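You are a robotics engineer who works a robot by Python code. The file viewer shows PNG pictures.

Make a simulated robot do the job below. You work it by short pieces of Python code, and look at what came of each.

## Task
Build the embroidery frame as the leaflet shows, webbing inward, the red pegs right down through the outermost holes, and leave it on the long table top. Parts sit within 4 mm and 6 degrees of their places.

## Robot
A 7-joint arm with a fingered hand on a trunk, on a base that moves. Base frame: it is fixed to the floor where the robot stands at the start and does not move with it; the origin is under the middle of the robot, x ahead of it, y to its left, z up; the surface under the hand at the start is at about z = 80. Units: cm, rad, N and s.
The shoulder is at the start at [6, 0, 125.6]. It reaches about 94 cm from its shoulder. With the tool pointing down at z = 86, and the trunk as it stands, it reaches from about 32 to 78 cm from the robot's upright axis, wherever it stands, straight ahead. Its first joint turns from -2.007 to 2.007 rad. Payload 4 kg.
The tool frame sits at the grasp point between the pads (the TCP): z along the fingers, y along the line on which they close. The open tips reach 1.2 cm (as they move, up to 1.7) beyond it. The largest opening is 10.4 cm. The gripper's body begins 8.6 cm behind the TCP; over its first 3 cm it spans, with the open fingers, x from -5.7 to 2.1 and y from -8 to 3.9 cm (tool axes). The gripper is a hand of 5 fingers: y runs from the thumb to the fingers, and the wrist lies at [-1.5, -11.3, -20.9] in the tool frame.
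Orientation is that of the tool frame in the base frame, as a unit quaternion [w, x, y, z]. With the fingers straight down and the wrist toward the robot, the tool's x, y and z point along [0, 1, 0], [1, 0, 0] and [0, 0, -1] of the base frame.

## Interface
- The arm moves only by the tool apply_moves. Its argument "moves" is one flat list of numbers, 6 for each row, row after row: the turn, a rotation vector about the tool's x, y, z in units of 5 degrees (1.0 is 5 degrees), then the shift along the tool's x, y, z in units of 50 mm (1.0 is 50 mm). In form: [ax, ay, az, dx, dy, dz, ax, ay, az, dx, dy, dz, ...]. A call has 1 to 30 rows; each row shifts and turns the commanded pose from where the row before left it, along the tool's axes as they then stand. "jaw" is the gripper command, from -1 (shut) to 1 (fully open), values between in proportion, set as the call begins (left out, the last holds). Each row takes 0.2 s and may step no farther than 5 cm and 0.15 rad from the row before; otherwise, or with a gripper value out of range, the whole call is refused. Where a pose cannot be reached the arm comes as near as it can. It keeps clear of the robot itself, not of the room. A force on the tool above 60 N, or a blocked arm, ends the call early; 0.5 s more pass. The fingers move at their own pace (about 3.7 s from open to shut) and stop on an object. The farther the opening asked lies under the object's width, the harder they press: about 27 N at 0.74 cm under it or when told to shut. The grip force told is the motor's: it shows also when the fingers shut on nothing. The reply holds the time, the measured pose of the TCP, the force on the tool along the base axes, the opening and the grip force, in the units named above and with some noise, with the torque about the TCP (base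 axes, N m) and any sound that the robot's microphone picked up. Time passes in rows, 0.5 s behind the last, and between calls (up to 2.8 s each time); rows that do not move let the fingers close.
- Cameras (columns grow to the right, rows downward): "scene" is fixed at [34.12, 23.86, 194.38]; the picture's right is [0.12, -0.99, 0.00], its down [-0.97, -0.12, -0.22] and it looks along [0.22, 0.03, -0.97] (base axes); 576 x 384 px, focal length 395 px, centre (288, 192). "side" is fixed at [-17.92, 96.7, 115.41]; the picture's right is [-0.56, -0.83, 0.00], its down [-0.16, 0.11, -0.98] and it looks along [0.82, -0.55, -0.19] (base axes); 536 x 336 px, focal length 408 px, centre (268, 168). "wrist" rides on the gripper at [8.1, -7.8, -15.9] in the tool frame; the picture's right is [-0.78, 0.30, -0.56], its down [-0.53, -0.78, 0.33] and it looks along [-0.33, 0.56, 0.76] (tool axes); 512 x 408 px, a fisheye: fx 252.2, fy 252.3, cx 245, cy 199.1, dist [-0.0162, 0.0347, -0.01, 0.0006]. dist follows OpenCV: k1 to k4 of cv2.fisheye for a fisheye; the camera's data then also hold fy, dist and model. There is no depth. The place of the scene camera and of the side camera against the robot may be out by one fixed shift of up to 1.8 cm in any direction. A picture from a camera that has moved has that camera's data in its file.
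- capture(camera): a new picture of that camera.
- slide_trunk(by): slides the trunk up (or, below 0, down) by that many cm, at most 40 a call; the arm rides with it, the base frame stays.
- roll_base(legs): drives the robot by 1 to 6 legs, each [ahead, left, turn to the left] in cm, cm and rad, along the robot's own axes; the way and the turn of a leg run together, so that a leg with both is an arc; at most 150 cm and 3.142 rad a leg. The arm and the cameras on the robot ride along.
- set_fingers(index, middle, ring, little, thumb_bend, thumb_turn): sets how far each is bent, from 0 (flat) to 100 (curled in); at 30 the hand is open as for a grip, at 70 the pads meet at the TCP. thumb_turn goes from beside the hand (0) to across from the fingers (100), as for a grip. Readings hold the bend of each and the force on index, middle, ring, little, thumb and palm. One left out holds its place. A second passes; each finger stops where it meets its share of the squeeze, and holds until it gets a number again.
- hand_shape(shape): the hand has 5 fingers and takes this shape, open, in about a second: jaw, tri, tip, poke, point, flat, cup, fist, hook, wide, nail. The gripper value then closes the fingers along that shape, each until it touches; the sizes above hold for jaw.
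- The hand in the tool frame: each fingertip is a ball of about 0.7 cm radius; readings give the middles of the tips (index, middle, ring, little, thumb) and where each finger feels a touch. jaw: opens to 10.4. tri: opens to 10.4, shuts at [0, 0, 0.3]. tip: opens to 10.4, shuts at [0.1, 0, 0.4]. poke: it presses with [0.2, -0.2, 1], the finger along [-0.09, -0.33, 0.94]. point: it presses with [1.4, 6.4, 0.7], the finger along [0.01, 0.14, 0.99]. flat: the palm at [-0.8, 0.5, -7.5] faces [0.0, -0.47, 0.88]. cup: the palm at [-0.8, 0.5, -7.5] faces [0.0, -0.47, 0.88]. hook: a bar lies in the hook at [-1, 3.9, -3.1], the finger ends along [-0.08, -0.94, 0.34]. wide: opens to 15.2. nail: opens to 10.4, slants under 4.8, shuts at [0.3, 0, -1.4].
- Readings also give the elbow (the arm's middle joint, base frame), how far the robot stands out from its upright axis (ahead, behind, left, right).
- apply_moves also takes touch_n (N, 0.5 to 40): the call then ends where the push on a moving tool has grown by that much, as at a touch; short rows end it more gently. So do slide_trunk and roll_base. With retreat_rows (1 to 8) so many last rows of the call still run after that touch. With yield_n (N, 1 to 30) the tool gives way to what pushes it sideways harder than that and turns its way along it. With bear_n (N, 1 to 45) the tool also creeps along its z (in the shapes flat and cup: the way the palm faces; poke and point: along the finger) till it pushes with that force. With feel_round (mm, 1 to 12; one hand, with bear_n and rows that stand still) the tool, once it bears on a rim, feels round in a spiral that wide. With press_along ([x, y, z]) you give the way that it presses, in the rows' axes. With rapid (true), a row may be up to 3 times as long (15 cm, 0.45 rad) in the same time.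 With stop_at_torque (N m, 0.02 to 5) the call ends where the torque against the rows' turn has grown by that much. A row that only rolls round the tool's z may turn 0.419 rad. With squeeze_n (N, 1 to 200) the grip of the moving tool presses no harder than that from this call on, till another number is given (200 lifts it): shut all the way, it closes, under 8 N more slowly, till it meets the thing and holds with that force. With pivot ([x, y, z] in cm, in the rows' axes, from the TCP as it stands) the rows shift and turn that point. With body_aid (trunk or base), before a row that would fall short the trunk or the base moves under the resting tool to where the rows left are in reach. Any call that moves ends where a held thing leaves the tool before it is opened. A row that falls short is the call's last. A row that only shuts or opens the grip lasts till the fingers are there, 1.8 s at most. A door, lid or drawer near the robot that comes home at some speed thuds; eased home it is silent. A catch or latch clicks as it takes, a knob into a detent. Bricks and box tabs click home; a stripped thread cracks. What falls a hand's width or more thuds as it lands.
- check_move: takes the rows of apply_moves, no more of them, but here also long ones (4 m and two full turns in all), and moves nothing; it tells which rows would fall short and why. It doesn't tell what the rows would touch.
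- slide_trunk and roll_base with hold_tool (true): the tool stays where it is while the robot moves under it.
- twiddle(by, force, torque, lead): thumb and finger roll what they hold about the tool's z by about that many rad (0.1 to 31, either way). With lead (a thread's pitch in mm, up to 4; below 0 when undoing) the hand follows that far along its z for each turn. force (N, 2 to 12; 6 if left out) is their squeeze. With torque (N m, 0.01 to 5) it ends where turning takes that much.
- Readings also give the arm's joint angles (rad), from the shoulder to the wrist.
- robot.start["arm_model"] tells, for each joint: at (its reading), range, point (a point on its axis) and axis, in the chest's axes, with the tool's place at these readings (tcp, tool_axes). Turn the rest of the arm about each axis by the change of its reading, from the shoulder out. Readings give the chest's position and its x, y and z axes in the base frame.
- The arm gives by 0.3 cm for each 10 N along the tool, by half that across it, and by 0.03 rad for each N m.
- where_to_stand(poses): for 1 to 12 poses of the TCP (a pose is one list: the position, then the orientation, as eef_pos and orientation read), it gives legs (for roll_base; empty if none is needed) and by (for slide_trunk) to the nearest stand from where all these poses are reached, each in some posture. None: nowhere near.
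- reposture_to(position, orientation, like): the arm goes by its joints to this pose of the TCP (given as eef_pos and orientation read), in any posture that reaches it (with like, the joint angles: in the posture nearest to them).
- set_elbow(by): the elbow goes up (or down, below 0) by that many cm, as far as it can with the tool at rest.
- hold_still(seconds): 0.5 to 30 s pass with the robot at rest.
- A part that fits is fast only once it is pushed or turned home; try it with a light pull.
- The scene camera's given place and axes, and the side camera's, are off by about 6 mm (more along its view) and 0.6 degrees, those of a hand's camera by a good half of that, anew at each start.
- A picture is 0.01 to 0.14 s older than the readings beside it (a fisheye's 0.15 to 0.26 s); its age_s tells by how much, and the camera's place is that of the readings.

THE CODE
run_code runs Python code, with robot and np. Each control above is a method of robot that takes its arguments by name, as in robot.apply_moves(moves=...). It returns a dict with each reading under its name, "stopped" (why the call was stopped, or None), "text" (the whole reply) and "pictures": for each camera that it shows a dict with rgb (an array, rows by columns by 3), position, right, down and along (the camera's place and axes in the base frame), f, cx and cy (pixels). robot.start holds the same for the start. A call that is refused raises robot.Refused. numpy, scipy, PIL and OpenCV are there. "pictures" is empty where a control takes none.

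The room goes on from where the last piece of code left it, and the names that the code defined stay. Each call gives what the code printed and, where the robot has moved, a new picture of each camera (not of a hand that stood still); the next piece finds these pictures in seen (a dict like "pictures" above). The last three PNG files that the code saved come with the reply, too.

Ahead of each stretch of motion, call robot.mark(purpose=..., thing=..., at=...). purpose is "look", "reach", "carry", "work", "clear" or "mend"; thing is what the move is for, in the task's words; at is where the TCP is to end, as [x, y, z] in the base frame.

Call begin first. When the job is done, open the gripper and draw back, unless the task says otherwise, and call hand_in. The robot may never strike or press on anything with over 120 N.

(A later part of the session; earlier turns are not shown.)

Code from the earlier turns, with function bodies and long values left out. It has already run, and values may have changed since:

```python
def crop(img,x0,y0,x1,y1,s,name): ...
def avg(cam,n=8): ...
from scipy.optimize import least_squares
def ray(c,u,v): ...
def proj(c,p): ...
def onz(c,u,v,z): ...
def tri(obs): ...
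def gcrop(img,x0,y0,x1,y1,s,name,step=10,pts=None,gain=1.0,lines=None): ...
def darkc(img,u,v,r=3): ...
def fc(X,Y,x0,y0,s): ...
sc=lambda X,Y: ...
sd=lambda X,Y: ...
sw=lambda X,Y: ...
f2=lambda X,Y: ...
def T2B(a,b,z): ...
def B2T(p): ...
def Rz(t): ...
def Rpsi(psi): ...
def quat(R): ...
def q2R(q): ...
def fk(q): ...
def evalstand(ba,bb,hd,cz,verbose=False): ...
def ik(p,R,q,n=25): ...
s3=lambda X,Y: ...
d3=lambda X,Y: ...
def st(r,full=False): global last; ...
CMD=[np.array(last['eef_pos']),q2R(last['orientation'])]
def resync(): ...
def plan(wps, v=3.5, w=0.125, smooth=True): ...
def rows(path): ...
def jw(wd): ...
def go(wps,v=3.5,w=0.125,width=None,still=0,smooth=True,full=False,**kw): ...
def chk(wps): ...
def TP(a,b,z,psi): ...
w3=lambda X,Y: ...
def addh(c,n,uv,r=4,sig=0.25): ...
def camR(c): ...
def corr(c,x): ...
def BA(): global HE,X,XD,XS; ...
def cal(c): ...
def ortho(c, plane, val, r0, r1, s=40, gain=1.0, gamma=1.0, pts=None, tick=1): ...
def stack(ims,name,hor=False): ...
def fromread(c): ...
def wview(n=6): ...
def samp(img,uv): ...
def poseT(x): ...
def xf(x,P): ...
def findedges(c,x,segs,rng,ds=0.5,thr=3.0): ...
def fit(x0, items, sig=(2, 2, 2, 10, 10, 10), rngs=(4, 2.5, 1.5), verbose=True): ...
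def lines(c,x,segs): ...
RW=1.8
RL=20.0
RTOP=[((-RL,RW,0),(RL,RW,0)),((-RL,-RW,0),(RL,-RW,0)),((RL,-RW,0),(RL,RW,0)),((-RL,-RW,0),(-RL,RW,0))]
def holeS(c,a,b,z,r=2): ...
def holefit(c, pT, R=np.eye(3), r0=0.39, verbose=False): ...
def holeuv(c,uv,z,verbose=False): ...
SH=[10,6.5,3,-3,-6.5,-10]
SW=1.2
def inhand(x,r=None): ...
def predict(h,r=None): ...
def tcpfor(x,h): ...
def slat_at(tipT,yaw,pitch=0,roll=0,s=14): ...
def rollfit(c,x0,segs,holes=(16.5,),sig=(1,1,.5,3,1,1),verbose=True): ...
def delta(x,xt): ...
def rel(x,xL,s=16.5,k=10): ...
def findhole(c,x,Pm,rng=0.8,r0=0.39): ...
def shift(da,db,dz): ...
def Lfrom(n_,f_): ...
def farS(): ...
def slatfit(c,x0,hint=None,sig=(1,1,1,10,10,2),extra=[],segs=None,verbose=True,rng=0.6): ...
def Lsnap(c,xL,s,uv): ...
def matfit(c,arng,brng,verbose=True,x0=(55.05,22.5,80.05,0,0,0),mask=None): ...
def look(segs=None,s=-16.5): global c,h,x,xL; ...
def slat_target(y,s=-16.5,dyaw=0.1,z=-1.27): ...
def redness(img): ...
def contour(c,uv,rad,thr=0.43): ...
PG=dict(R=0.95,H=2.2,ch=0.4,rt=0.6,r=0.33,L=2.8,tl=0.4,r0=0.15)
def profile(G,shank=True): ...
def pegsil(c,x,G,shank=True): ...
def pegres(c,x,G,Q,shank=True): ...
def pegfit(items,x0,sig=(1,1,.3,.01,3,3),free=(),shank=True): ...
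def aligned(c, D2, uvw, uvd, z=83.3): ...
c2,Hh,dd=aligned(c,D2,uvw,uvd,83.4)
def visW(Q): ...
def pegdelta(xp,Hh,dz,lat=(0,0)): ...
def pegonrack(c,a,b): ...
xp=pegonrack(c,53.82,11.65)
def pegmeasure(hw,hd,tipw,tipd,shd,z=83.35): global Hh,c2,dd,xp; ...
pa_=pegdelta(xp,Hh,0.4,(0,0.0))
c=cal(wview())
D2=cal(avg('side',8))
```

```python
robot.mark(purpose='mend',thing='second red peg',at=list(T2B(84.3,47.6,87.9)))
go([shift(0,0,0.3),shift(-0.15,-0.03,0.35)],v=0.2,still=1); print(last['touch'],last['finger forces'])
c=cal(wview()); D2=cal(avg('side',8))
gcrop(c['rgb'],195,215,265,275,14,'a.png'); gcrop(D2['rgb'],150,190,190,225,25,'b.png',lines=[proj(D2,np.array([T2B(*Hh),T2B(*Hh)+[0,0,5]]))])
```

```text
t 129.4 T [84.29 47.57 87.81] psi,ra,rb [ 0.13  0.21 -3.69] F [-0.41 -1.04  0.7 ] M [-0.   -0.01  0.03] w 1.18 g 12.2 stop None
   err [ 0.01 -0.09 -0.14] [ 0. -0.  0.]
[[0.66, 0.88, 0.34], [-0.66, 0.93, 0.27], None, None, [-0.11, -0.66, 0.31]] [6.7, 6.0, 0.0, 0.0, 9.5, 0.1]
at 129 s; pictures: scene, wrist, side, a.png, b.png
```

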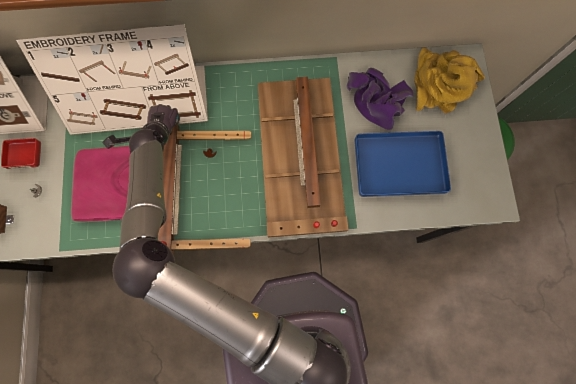

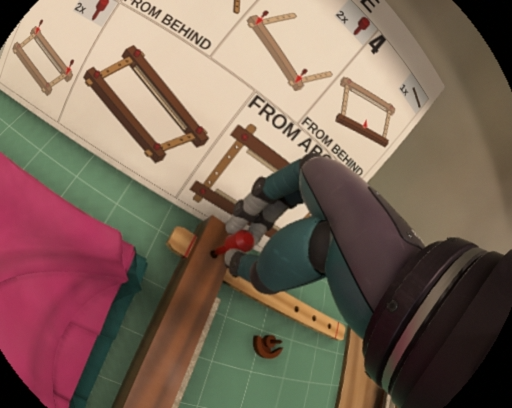

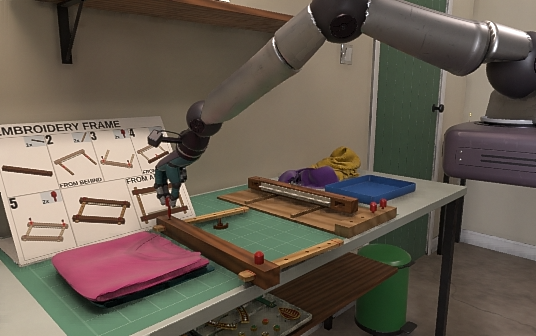

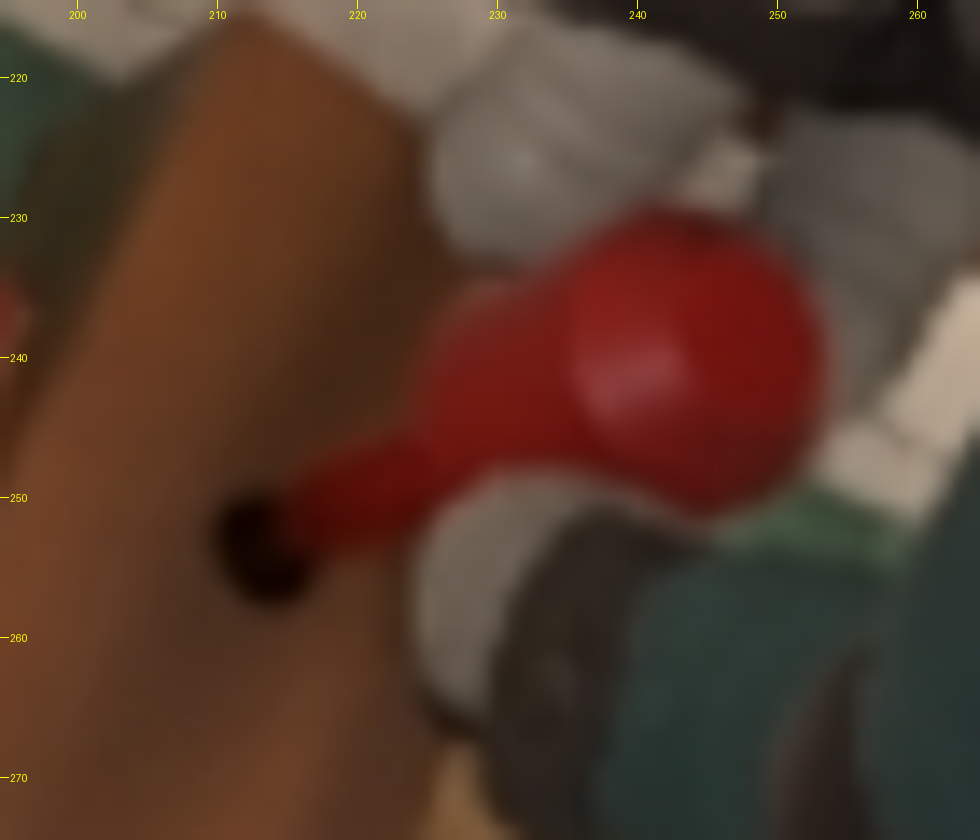

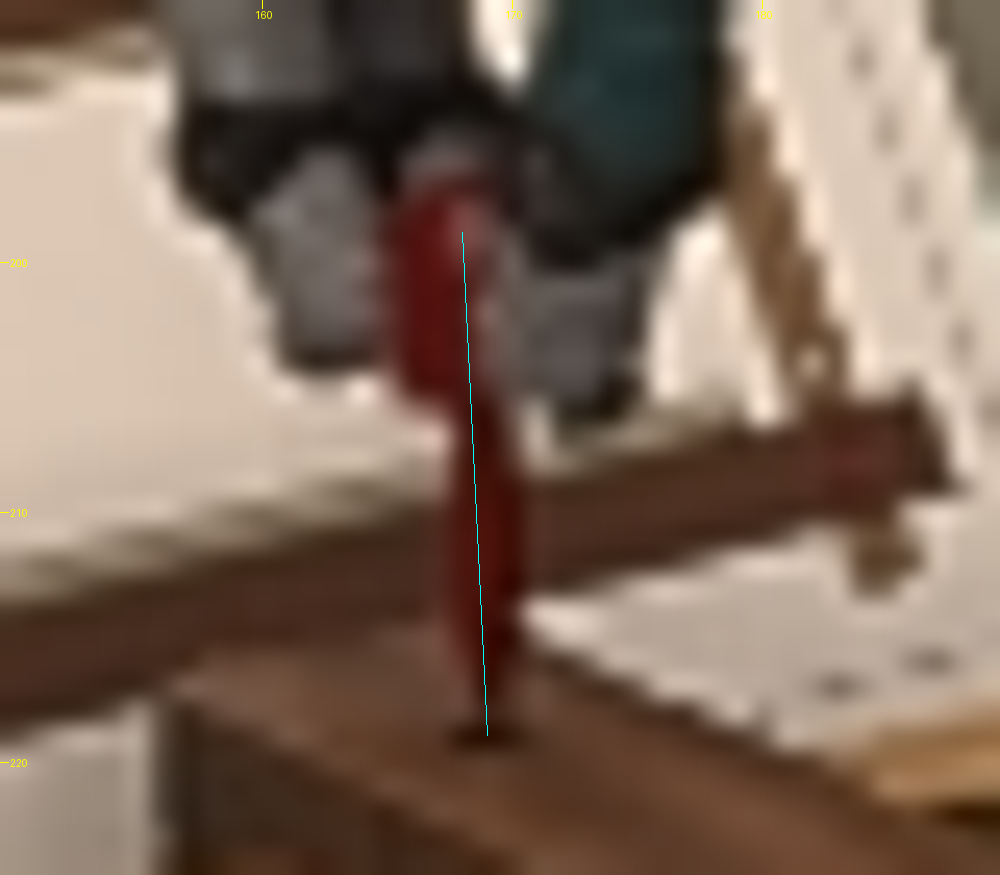

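```python
robot.mark(purpose='work',thing='second red peg',at=list(T2B(84.3,47.6,84.5)))
go([shift(0,0,-0.6),shift(0.04,0.02,-1.2),shift(0.04,0.02,-3.75)],v=0.2,still=1,touch_n=9); print(last['touch'],last['finger forces'])
c=cal(wview()); D2=cal(avg('side',8)); xs=np.r_[Hh,0,0,0]
gcrop(c['rgb'],170,200,280,300,9,'a.png'); gcrop(D2['rgb'],150,195,190,230,25,'b.png',lines=[l for _,l in pegsil(D2,xs,dict(PG,R=.87),False)])
```

```text
t 134.0 T [84.29 47.62 84.62] psi,ra,rb [ 0.13  0.13 -3.6 ] F [-0.57 -0.29  0.5 ] M [-0.    0.03  0.  ] w 1.15 g 12.2 stop stopped in row 21: the force on the tool changed by as much as was asked; the commanded pose now lies on the row's line, as far along as the tool got
[[0.57, 0.93, 0.29], [-0.59, 0.87, 0.28], None, None, [-0.05, -0.77, 0.4]] [7.3, 6.1, 0.0, 0.1, 11.1, 0.1]
at 134 s; pictures: scene, wrist, side, a.png, b.png
```

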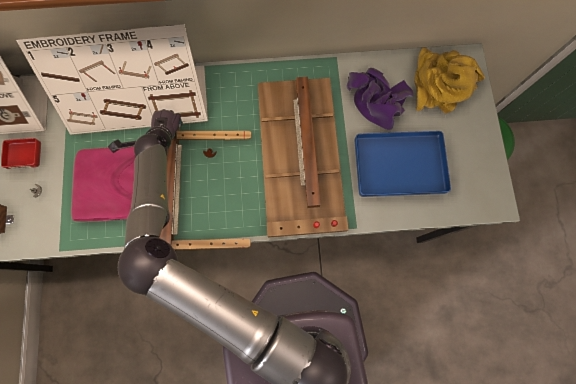

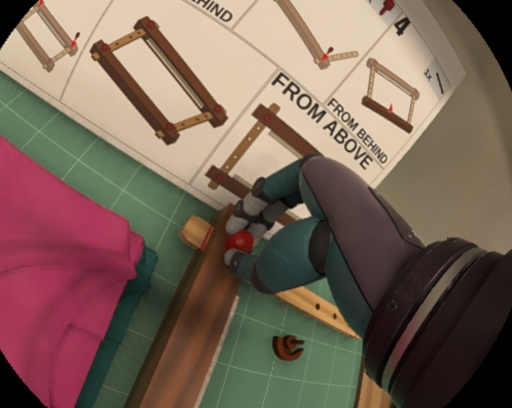

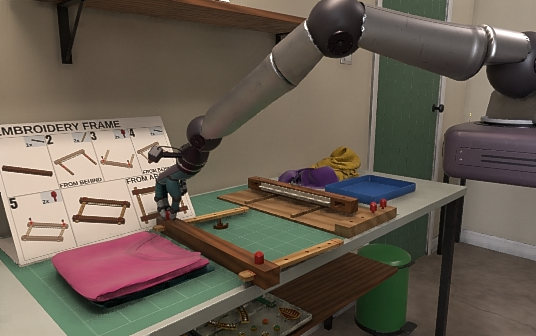

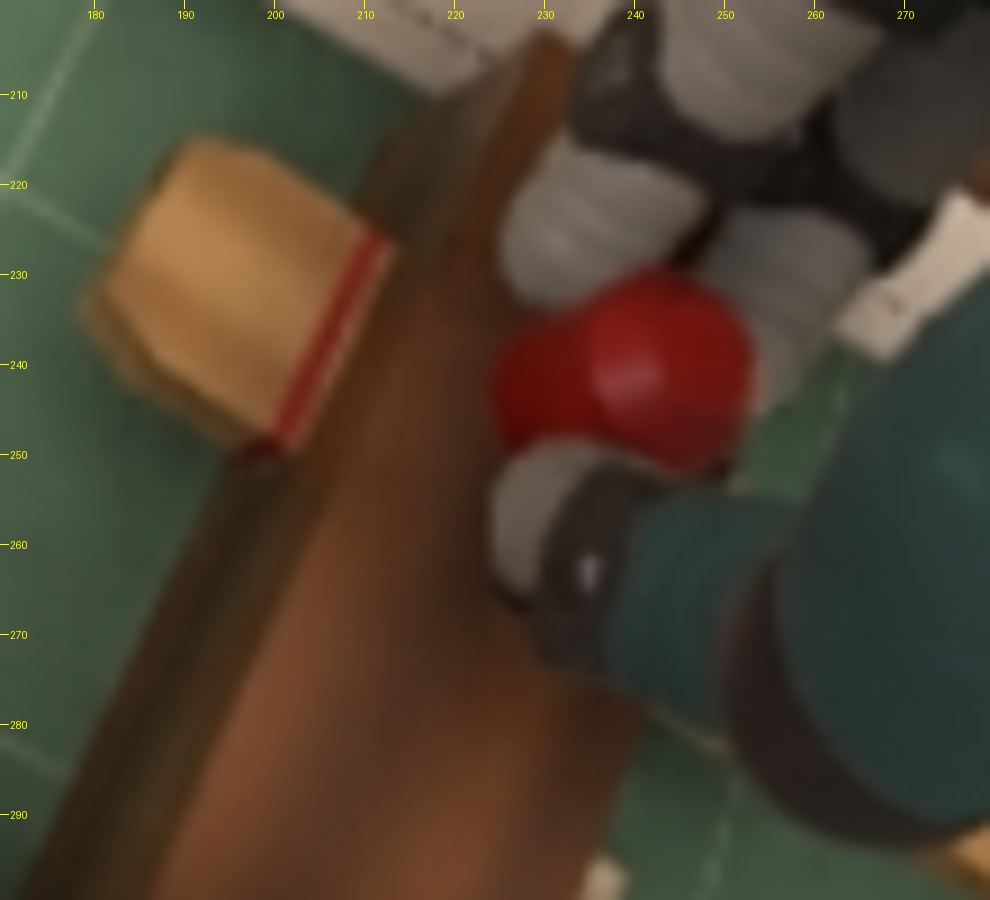

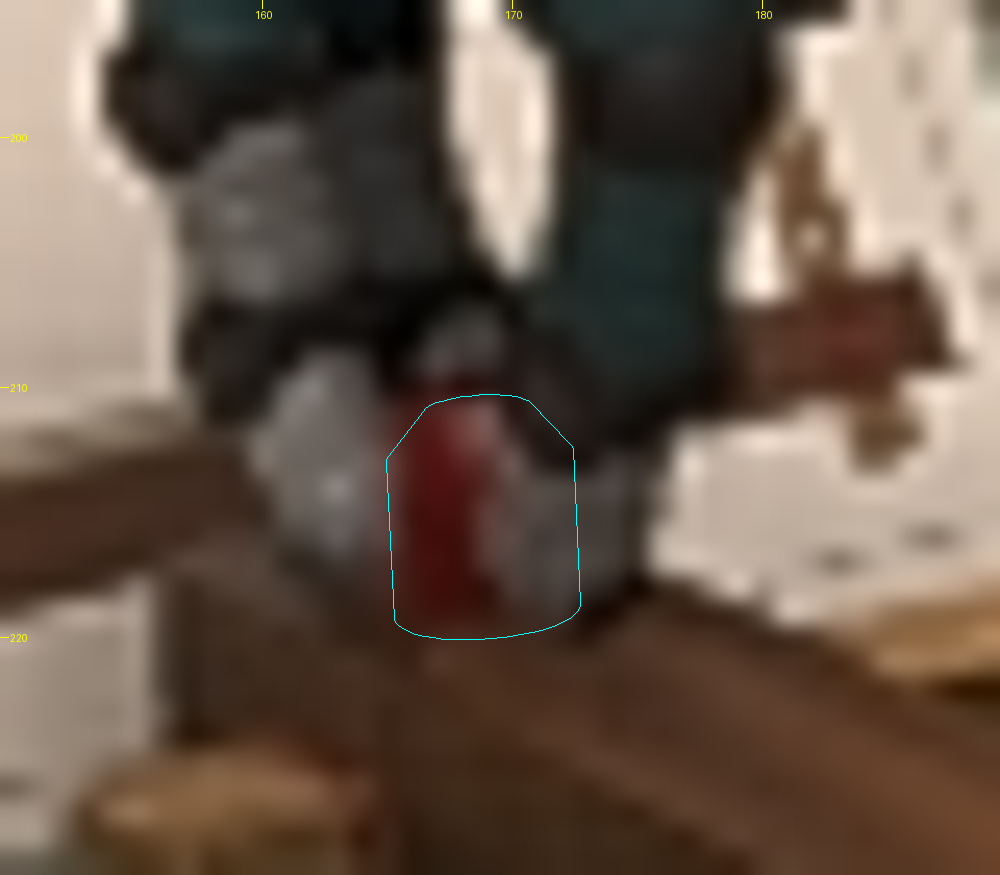

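```python
robot.mark(purpose='work',thing='frame, by the second red peg',at=list(T2B(84.25,49.3,84.5)))
go([shift(0,0.1,0.03),shift(-0.05,1.7,0.03)],v=0.3)
go([shift(0,-0.03,-0.55)],v=0.12,touch_n=9); print(last['touch'],last['finger forces'])
robot.mark(purpose='clear',thing='second red peg',at=list(T2B(84.2,49.3,88)))
go([shift(0,0,0.15)],still=3,width=3.1)
c=cal(wview()); D2=cal(avg('side',8))
gcrop(c['rgb'],150,170,300,320,7,'a.png'); gcrop(D2['rgb'],142,195,182,235,25,'b.png')
S2=cal(avg('scene',6)); ortho(S2,'z',82,(42,104),(-3,60),18,tick=2).save('c.png')
```

```text
t 135.8 T [84.26 49.15 84.76] psi,ra,rb [-0.03 -0.03 -3.58] F [-0.08 -2.43  2.8 ] M [-0.01  0.07 -0.03] w 1.15 g 12.7 stop None
   err [ 0.02 -0.17  0.11] [-0.16  0.02 -0.17]
t 137.3 T [84.14 49.35 84.6 ] psi,ra,rb [ 0.13  0.13 -3.6 ] F [-1.28 -3.31  8.4 ] M [ 0.04  0.13 -0.02] w 1.19 g 11.9 stop None
   err [-0.09  0.06  0.5 ] [0. 0. 0.]
[[0.61, 0.86, 0.32], [-0.63, 0.9, 0.29], None, None, [0.13, -0.96, 0.65]] [7.3, 7.6, 0.1, 0.1, 18.8, 0.1]
t 138.7 T [84.25 49.43 84.63] psi,ra,rb [ 0.13  0.13 -3.6 ] F [ 2.15 -1.45  5.8 ] M [-0.02  0.19  0.  ] w 3.67 g 0.0 stop None
   err [0.02 0.14 0.38] [-0.  0.  0.]
at 139 s; pictures: scene, wrist, side, a.png, b.png, c.png
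```

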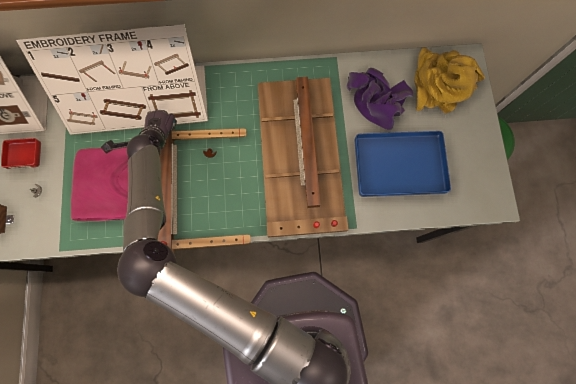

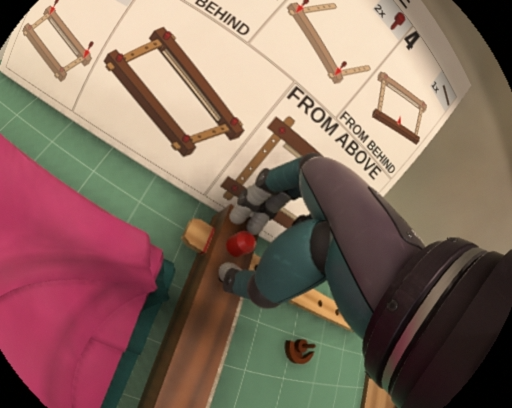

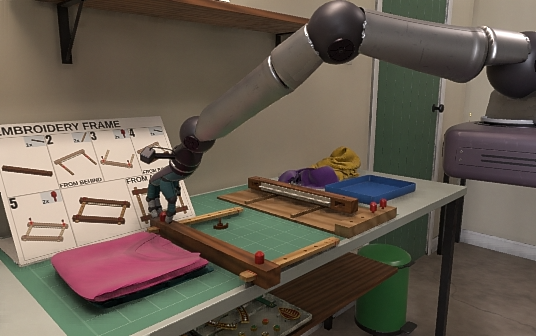

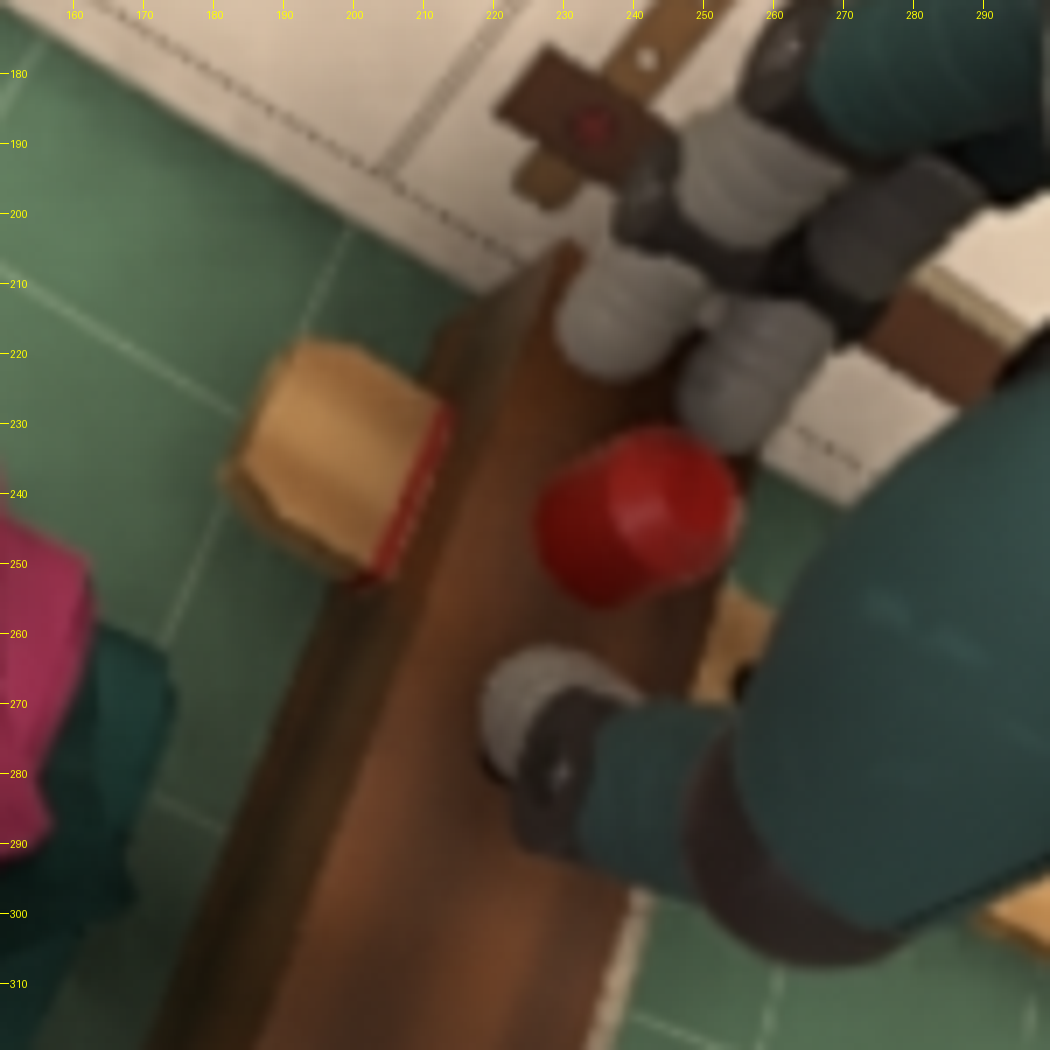

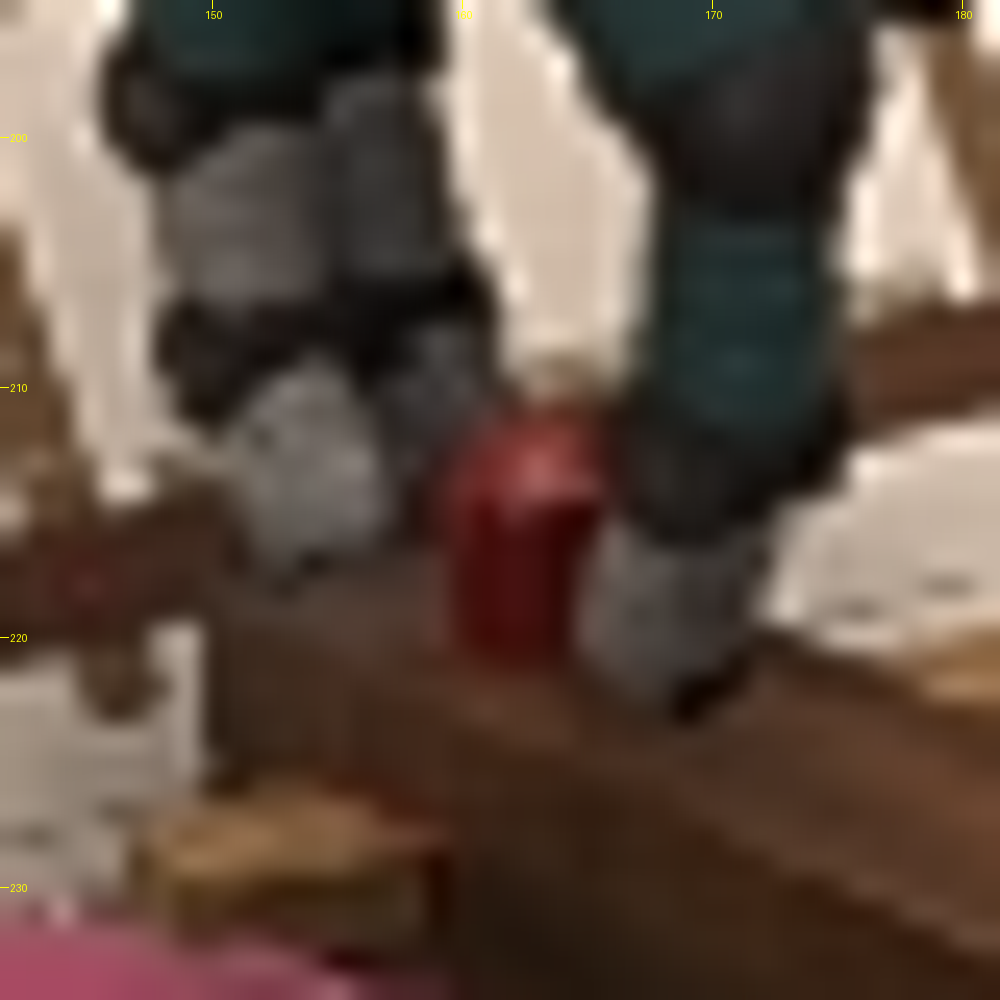

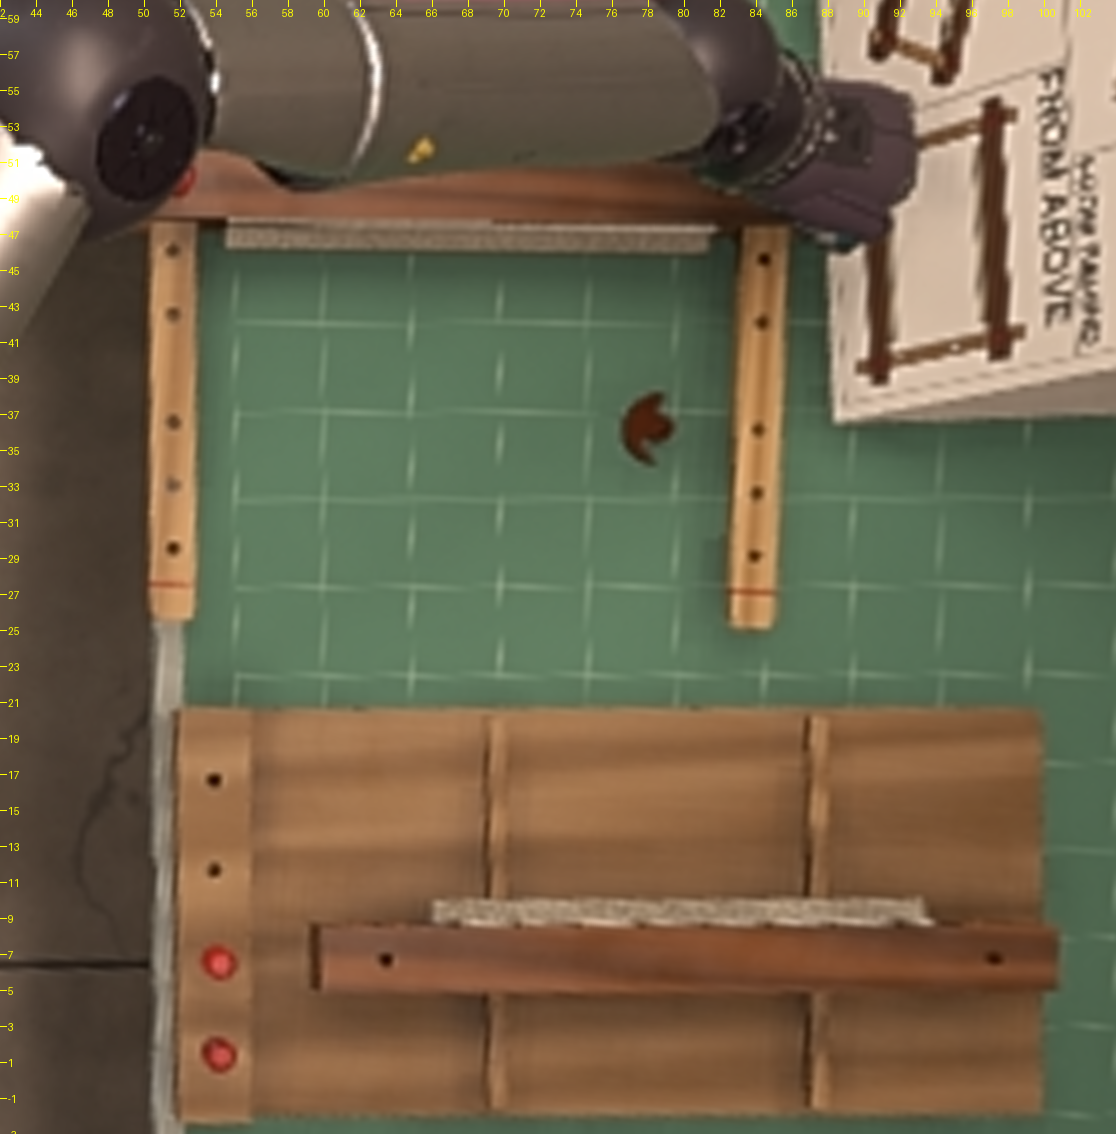

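```python
go([shift(-0.1,0,3.6)],v=1.0)
c=cal(wview()); WF=c; gcrop(c['rgb'],150,170,300,320,7,'a.png')
robot.mark(purpose='reach',thing='second roller',at=list(T2B(79.1,7.0,84.65)))
go([TP(82,44,91,-8),TP(79.2,10,90.5,-82),TP(79.2,7.05,87,-89.9)],width=4.9,still=1)
c=cal(wview()); D2=cal(avg('side',10)); S2=cal(avg('scene',8))
xR=np.array([79.09,7.0,85.25,0.1,0,0]); uv,q=findhole(c,xR,(16.5,0,0)); xR[:2]+=(B2T(onz(c,*uv,85.25))-B2T(xf(xR,(16.5,0,0))))[:2]
RN=[((5,-RW,0),(RL,-RW,0)),((13.5,RW,0),(RL,RW,0)),RTOP[2]]
xR=rollfit(c,xR,RN,sig=(1,1,.3,3,.3,.3))
gcrop(c['rgb'],0,0,512,408,2.6,'c.png',20,lines=lines(c,xR,RTOP))
gcrop(D2['rgb'],130,190,380,300,6,'b.png')
```

```text
t 140.2 T [84.12 49.27 87.97] psi,ra,rb [ 0.13  0.05 -3.67] F [-0.25  0.26  0.8 ] M [-0.01  0.01  0.02] w 3.34 g 0.1 stop None
   err [-0.02 -0.02  0.12] [-0.09 -0.07 -0.  ]
t 143.8 T [79.09  7.1  86.93] psi,ra,rb [-90.04  -0.02  -0.23] F [-0.35  0.28 -0.6 ] M [-0.04  0.01 -0.03] w 4.93 g 0.1 stop None
   err [-0.11  0.05 -0.07] [-0.02 -0.23 -0.14]
fit [79.18  6.93 85.03 -0.44  0.17 -0.02] sd [0.05 0.09 0.15 0.24 0.36 0.29] n 58 rms 0.37
  err [np.float64(0.14)] holes [95.67  6.8  84.98] [62.68  7.06 85.08]
at 144 s; pictures: scene, wrist, side, a.png, c.png, b.png
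```

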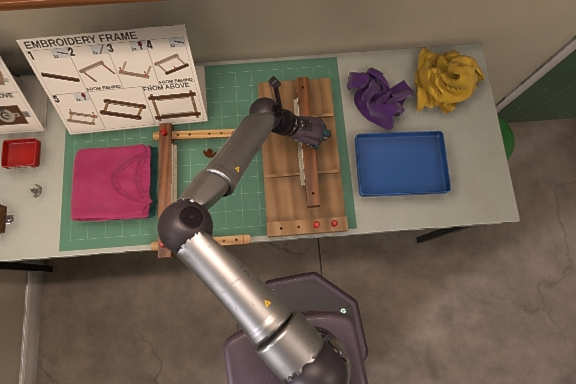

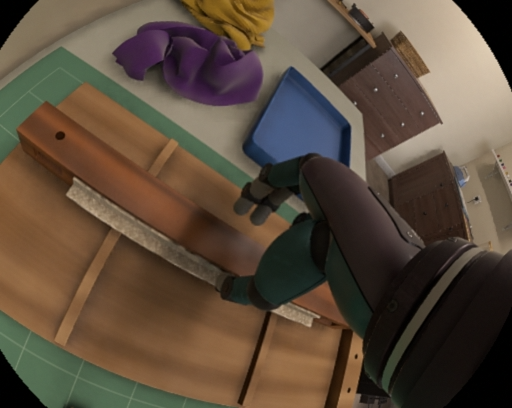

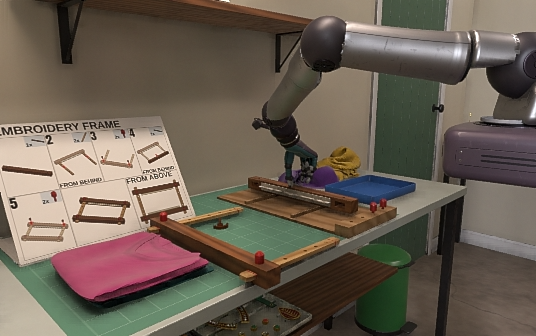

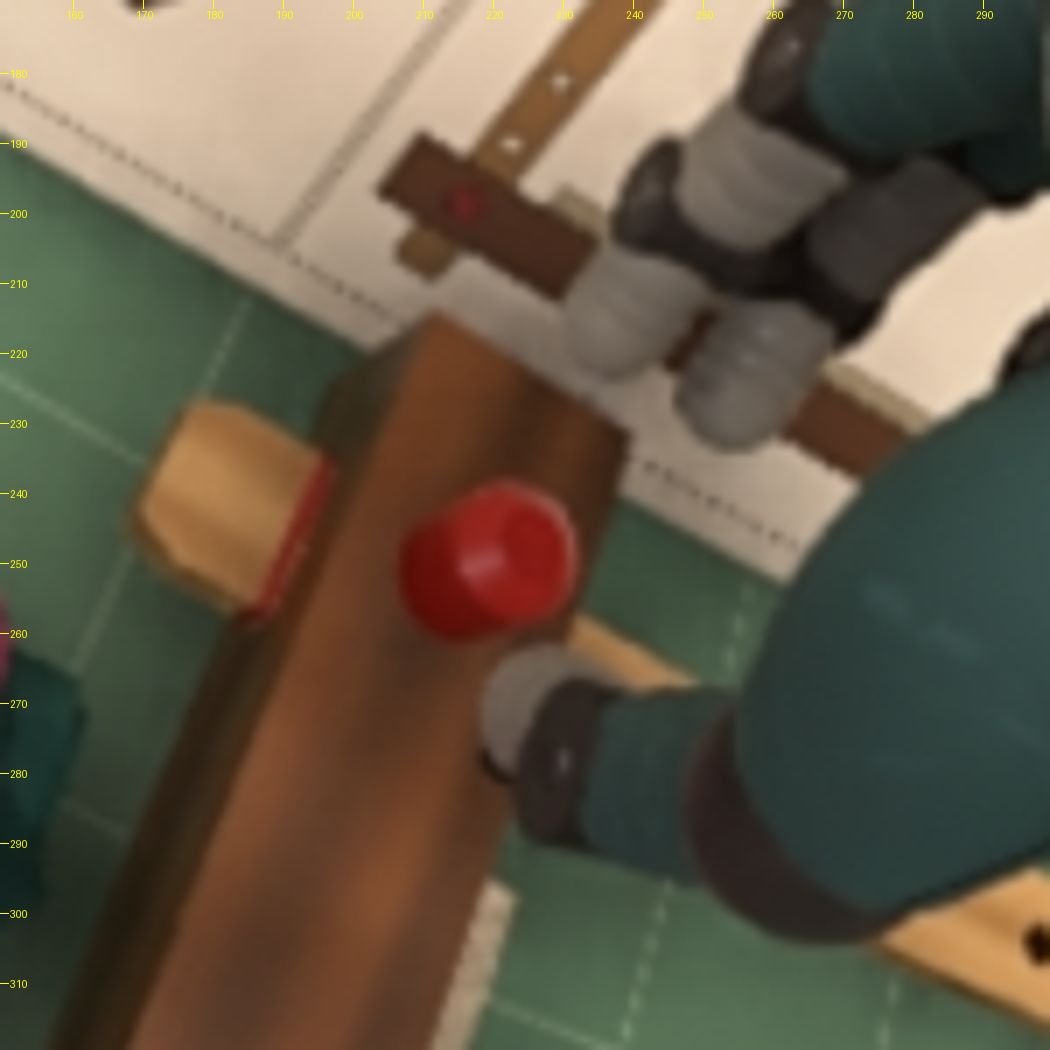

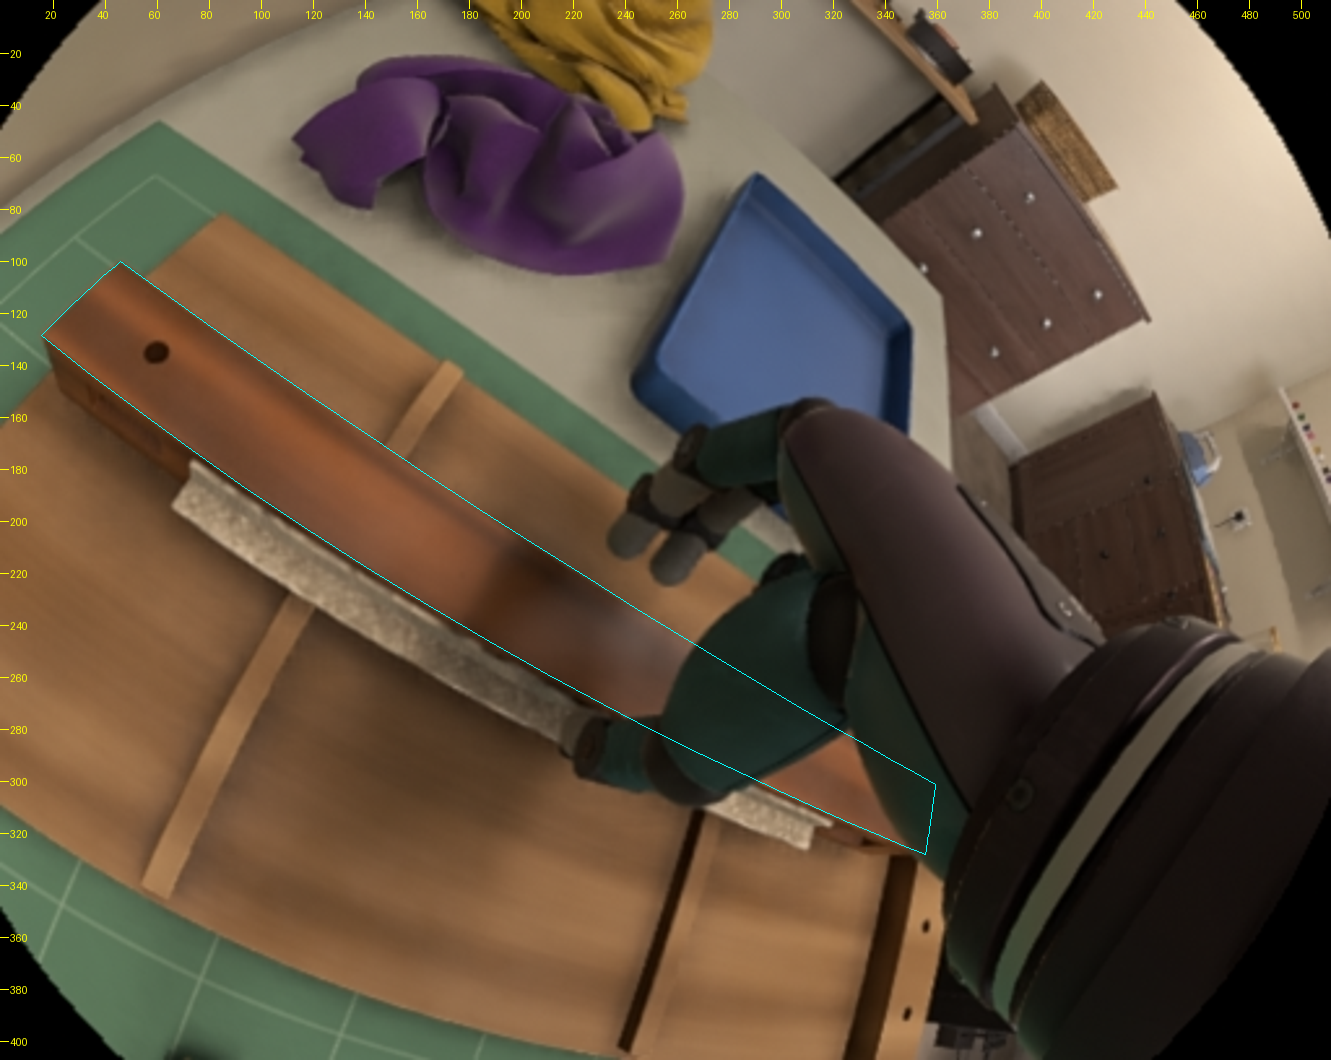

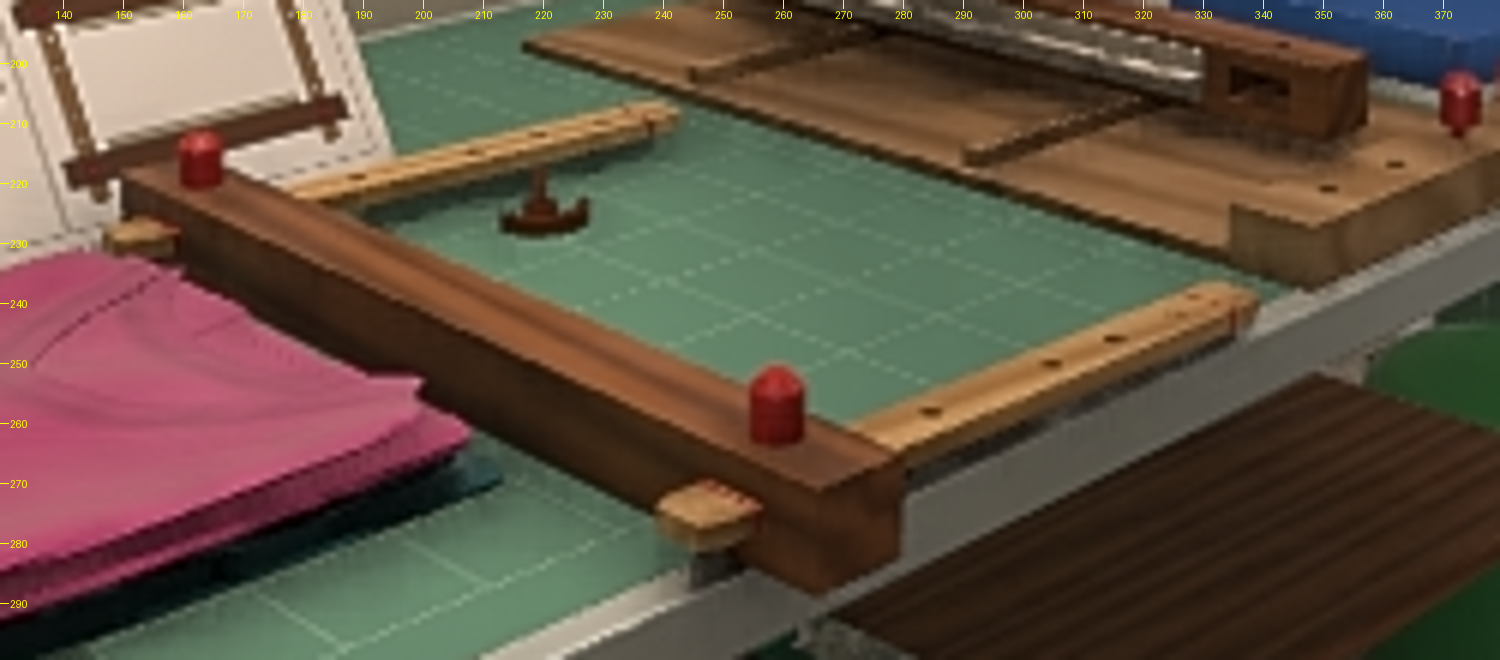

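```python
def slatSD(x0,idx,S2,D2,segs):
    x=np.array(x0,float)
    ps=[((SH[i],0,0),darkc(S2['rgb'],*proj(S2,xf(x,(SH[i],0,0))),2)) for i in idx]
    x=fit(x,[(D2,segs,[],1),(S2,None,ps,1)],sig=(1,1,.3,3,1,.5),rngs=(0,2,1.5)); print('  tail',B2T(xf(x,(-14,0,0))),'hole',B2T(xf(x,(10,0,0))),'hole2',B2T(xf(x,(-10,0,0)))); return x
xa=slatSD([51.5,39.55,81.8,90,-1.1,0],(4,5),S2,D2,[((-13,SW,0),(6,SW,0)),((-13,-SW,0),(6,-SW,0))])
xb=slatSD([84.25,39.1,81.8,88.3,-1.1,0],(1,2,3,4),S2,D2,[((-13,SW,0),(5,SW,0)),((-13,-SW,0),(0,-SW,0))])
go([TP(79.25,6.95,84.58,-90)],v=0.5); print(last['finger forces'])
go([],still=5,width=3.05,squeeze_n=200); print(last['finger forces'],last['touch'],last.get('mean force'))
assert last['finger forces'][4]>14
robot.mark(purpose='carry',thing='second roller',at=list(T2B(67.75,23.05,82.8)))
go([shift(0,0,2.0)],v=0.6,still=2); print(last['finger forces'],last['touch'],last.get('mean force'))
c=cal(wview()); xR[2]+=2; uv,q=findhole(c,xR,(16.5,0,0),1.0); xR[3]+=np.degrees((B2T(onz(c,*uv,xR[2]))-B2T(xf(xR,(16.5,0,0))))[1]/16.5)
xR=rollfit(c,xR,RN,sig=(1,1,.3,3,3,3)); hR=inhand(xR)
D2=cal(avg('side',6)); gcrop(D2['rgb'],235,150,385,230,9,'b.png',lines=lines(D2,xR,RTOP)); gcrop(c['rgb'],0,60,380,380,3,'a.png',20,lines=lines(c,xR,RTOP))
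```

```text
fit [51.6  39.58 81.88 90.17 -1.34 -0.37] sd [0.17 0.05 0.11 1.12 0.71 0.68] n 86 rms 0.26
  tail [51.64 25.58 81.56] hole [51.57 49.57 82.12] hole2 [51.62 29.58 81.65]
fit [84.27 39.08 82.   88.59 -1.18 -0.5 ] sd [0.06 0.05 0.05 0.58 0.42 0.93] n 76 rms 0.28
  tail [83.93 25.09 81.71] hole [84.51 49.08 82.2 ] hole2 [84.02 29.09 81.79]
t 145.2 T [79.33  6.93 84.6 ] psi,ra,rb [-90.04  -0.14  -0.22] F [-0.88  0.18  2.3 ] M [0.08 0.04 0.  ] w 4.96 g 0.1 stop None
   err [ 0.08 -0.02  0.02] [-0.14 -0.22 -0.04]
[0.0, 0.1, 0.1, 0.1, 2.4, 0.1]
t 147.7 T [79.37  6.96 84.63] psi,ra,rb [-90.15   0.31  -0.38] F [ 0.29 -0.06  4.5 ] M [ 0.15 -0.02 -0.07] w 3.34 g 15.9 stop None
   err [0.12 0.01 0.05] [ 0.31 -0.38 -0.15]
[7.2, 7.4, 0.2, 0.0, 17.6, 0.0] [[0.91, 1.85, 0.33], [-0.9, 1.83, 0.39], None, None, [-0.48, -2.97, 1.09]] [-0.02, 0.85, 3.68]
t 149.5 T [79.18  6.86 86.71] psi,ra,rb [-90.04  -0.14  -0.22] F [-0.96 -0.21 -3.7 ] M [-0.02 -0.01 -0.04] w 3.27 g 8.8 stop None
   err [-0.07 -0.09  0.13] [-0.14 -0.22 -0.04]
[3.5, 4.9, 0.1, 0.0, 9.0, 0.0] [[0.95, 1.83, 0.39], [-0.88, 1.83, 0.42], None, None, [-0.5, -3.14, 1.04]] [0.26, -0.15, -2.88]
fit [79.03  6.9  87.19  0.39  1.11 -1.25] sd [0.06 0.14 0.24 0.35 0.56 0.88] n 57 rms 0.31
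  err [np.float64(0.07)] holes [95.52  7.01 86.87] [62.53  6.79 87.51]
at 150 s; pictures: scene, wrist, side, b.png, a.png
```

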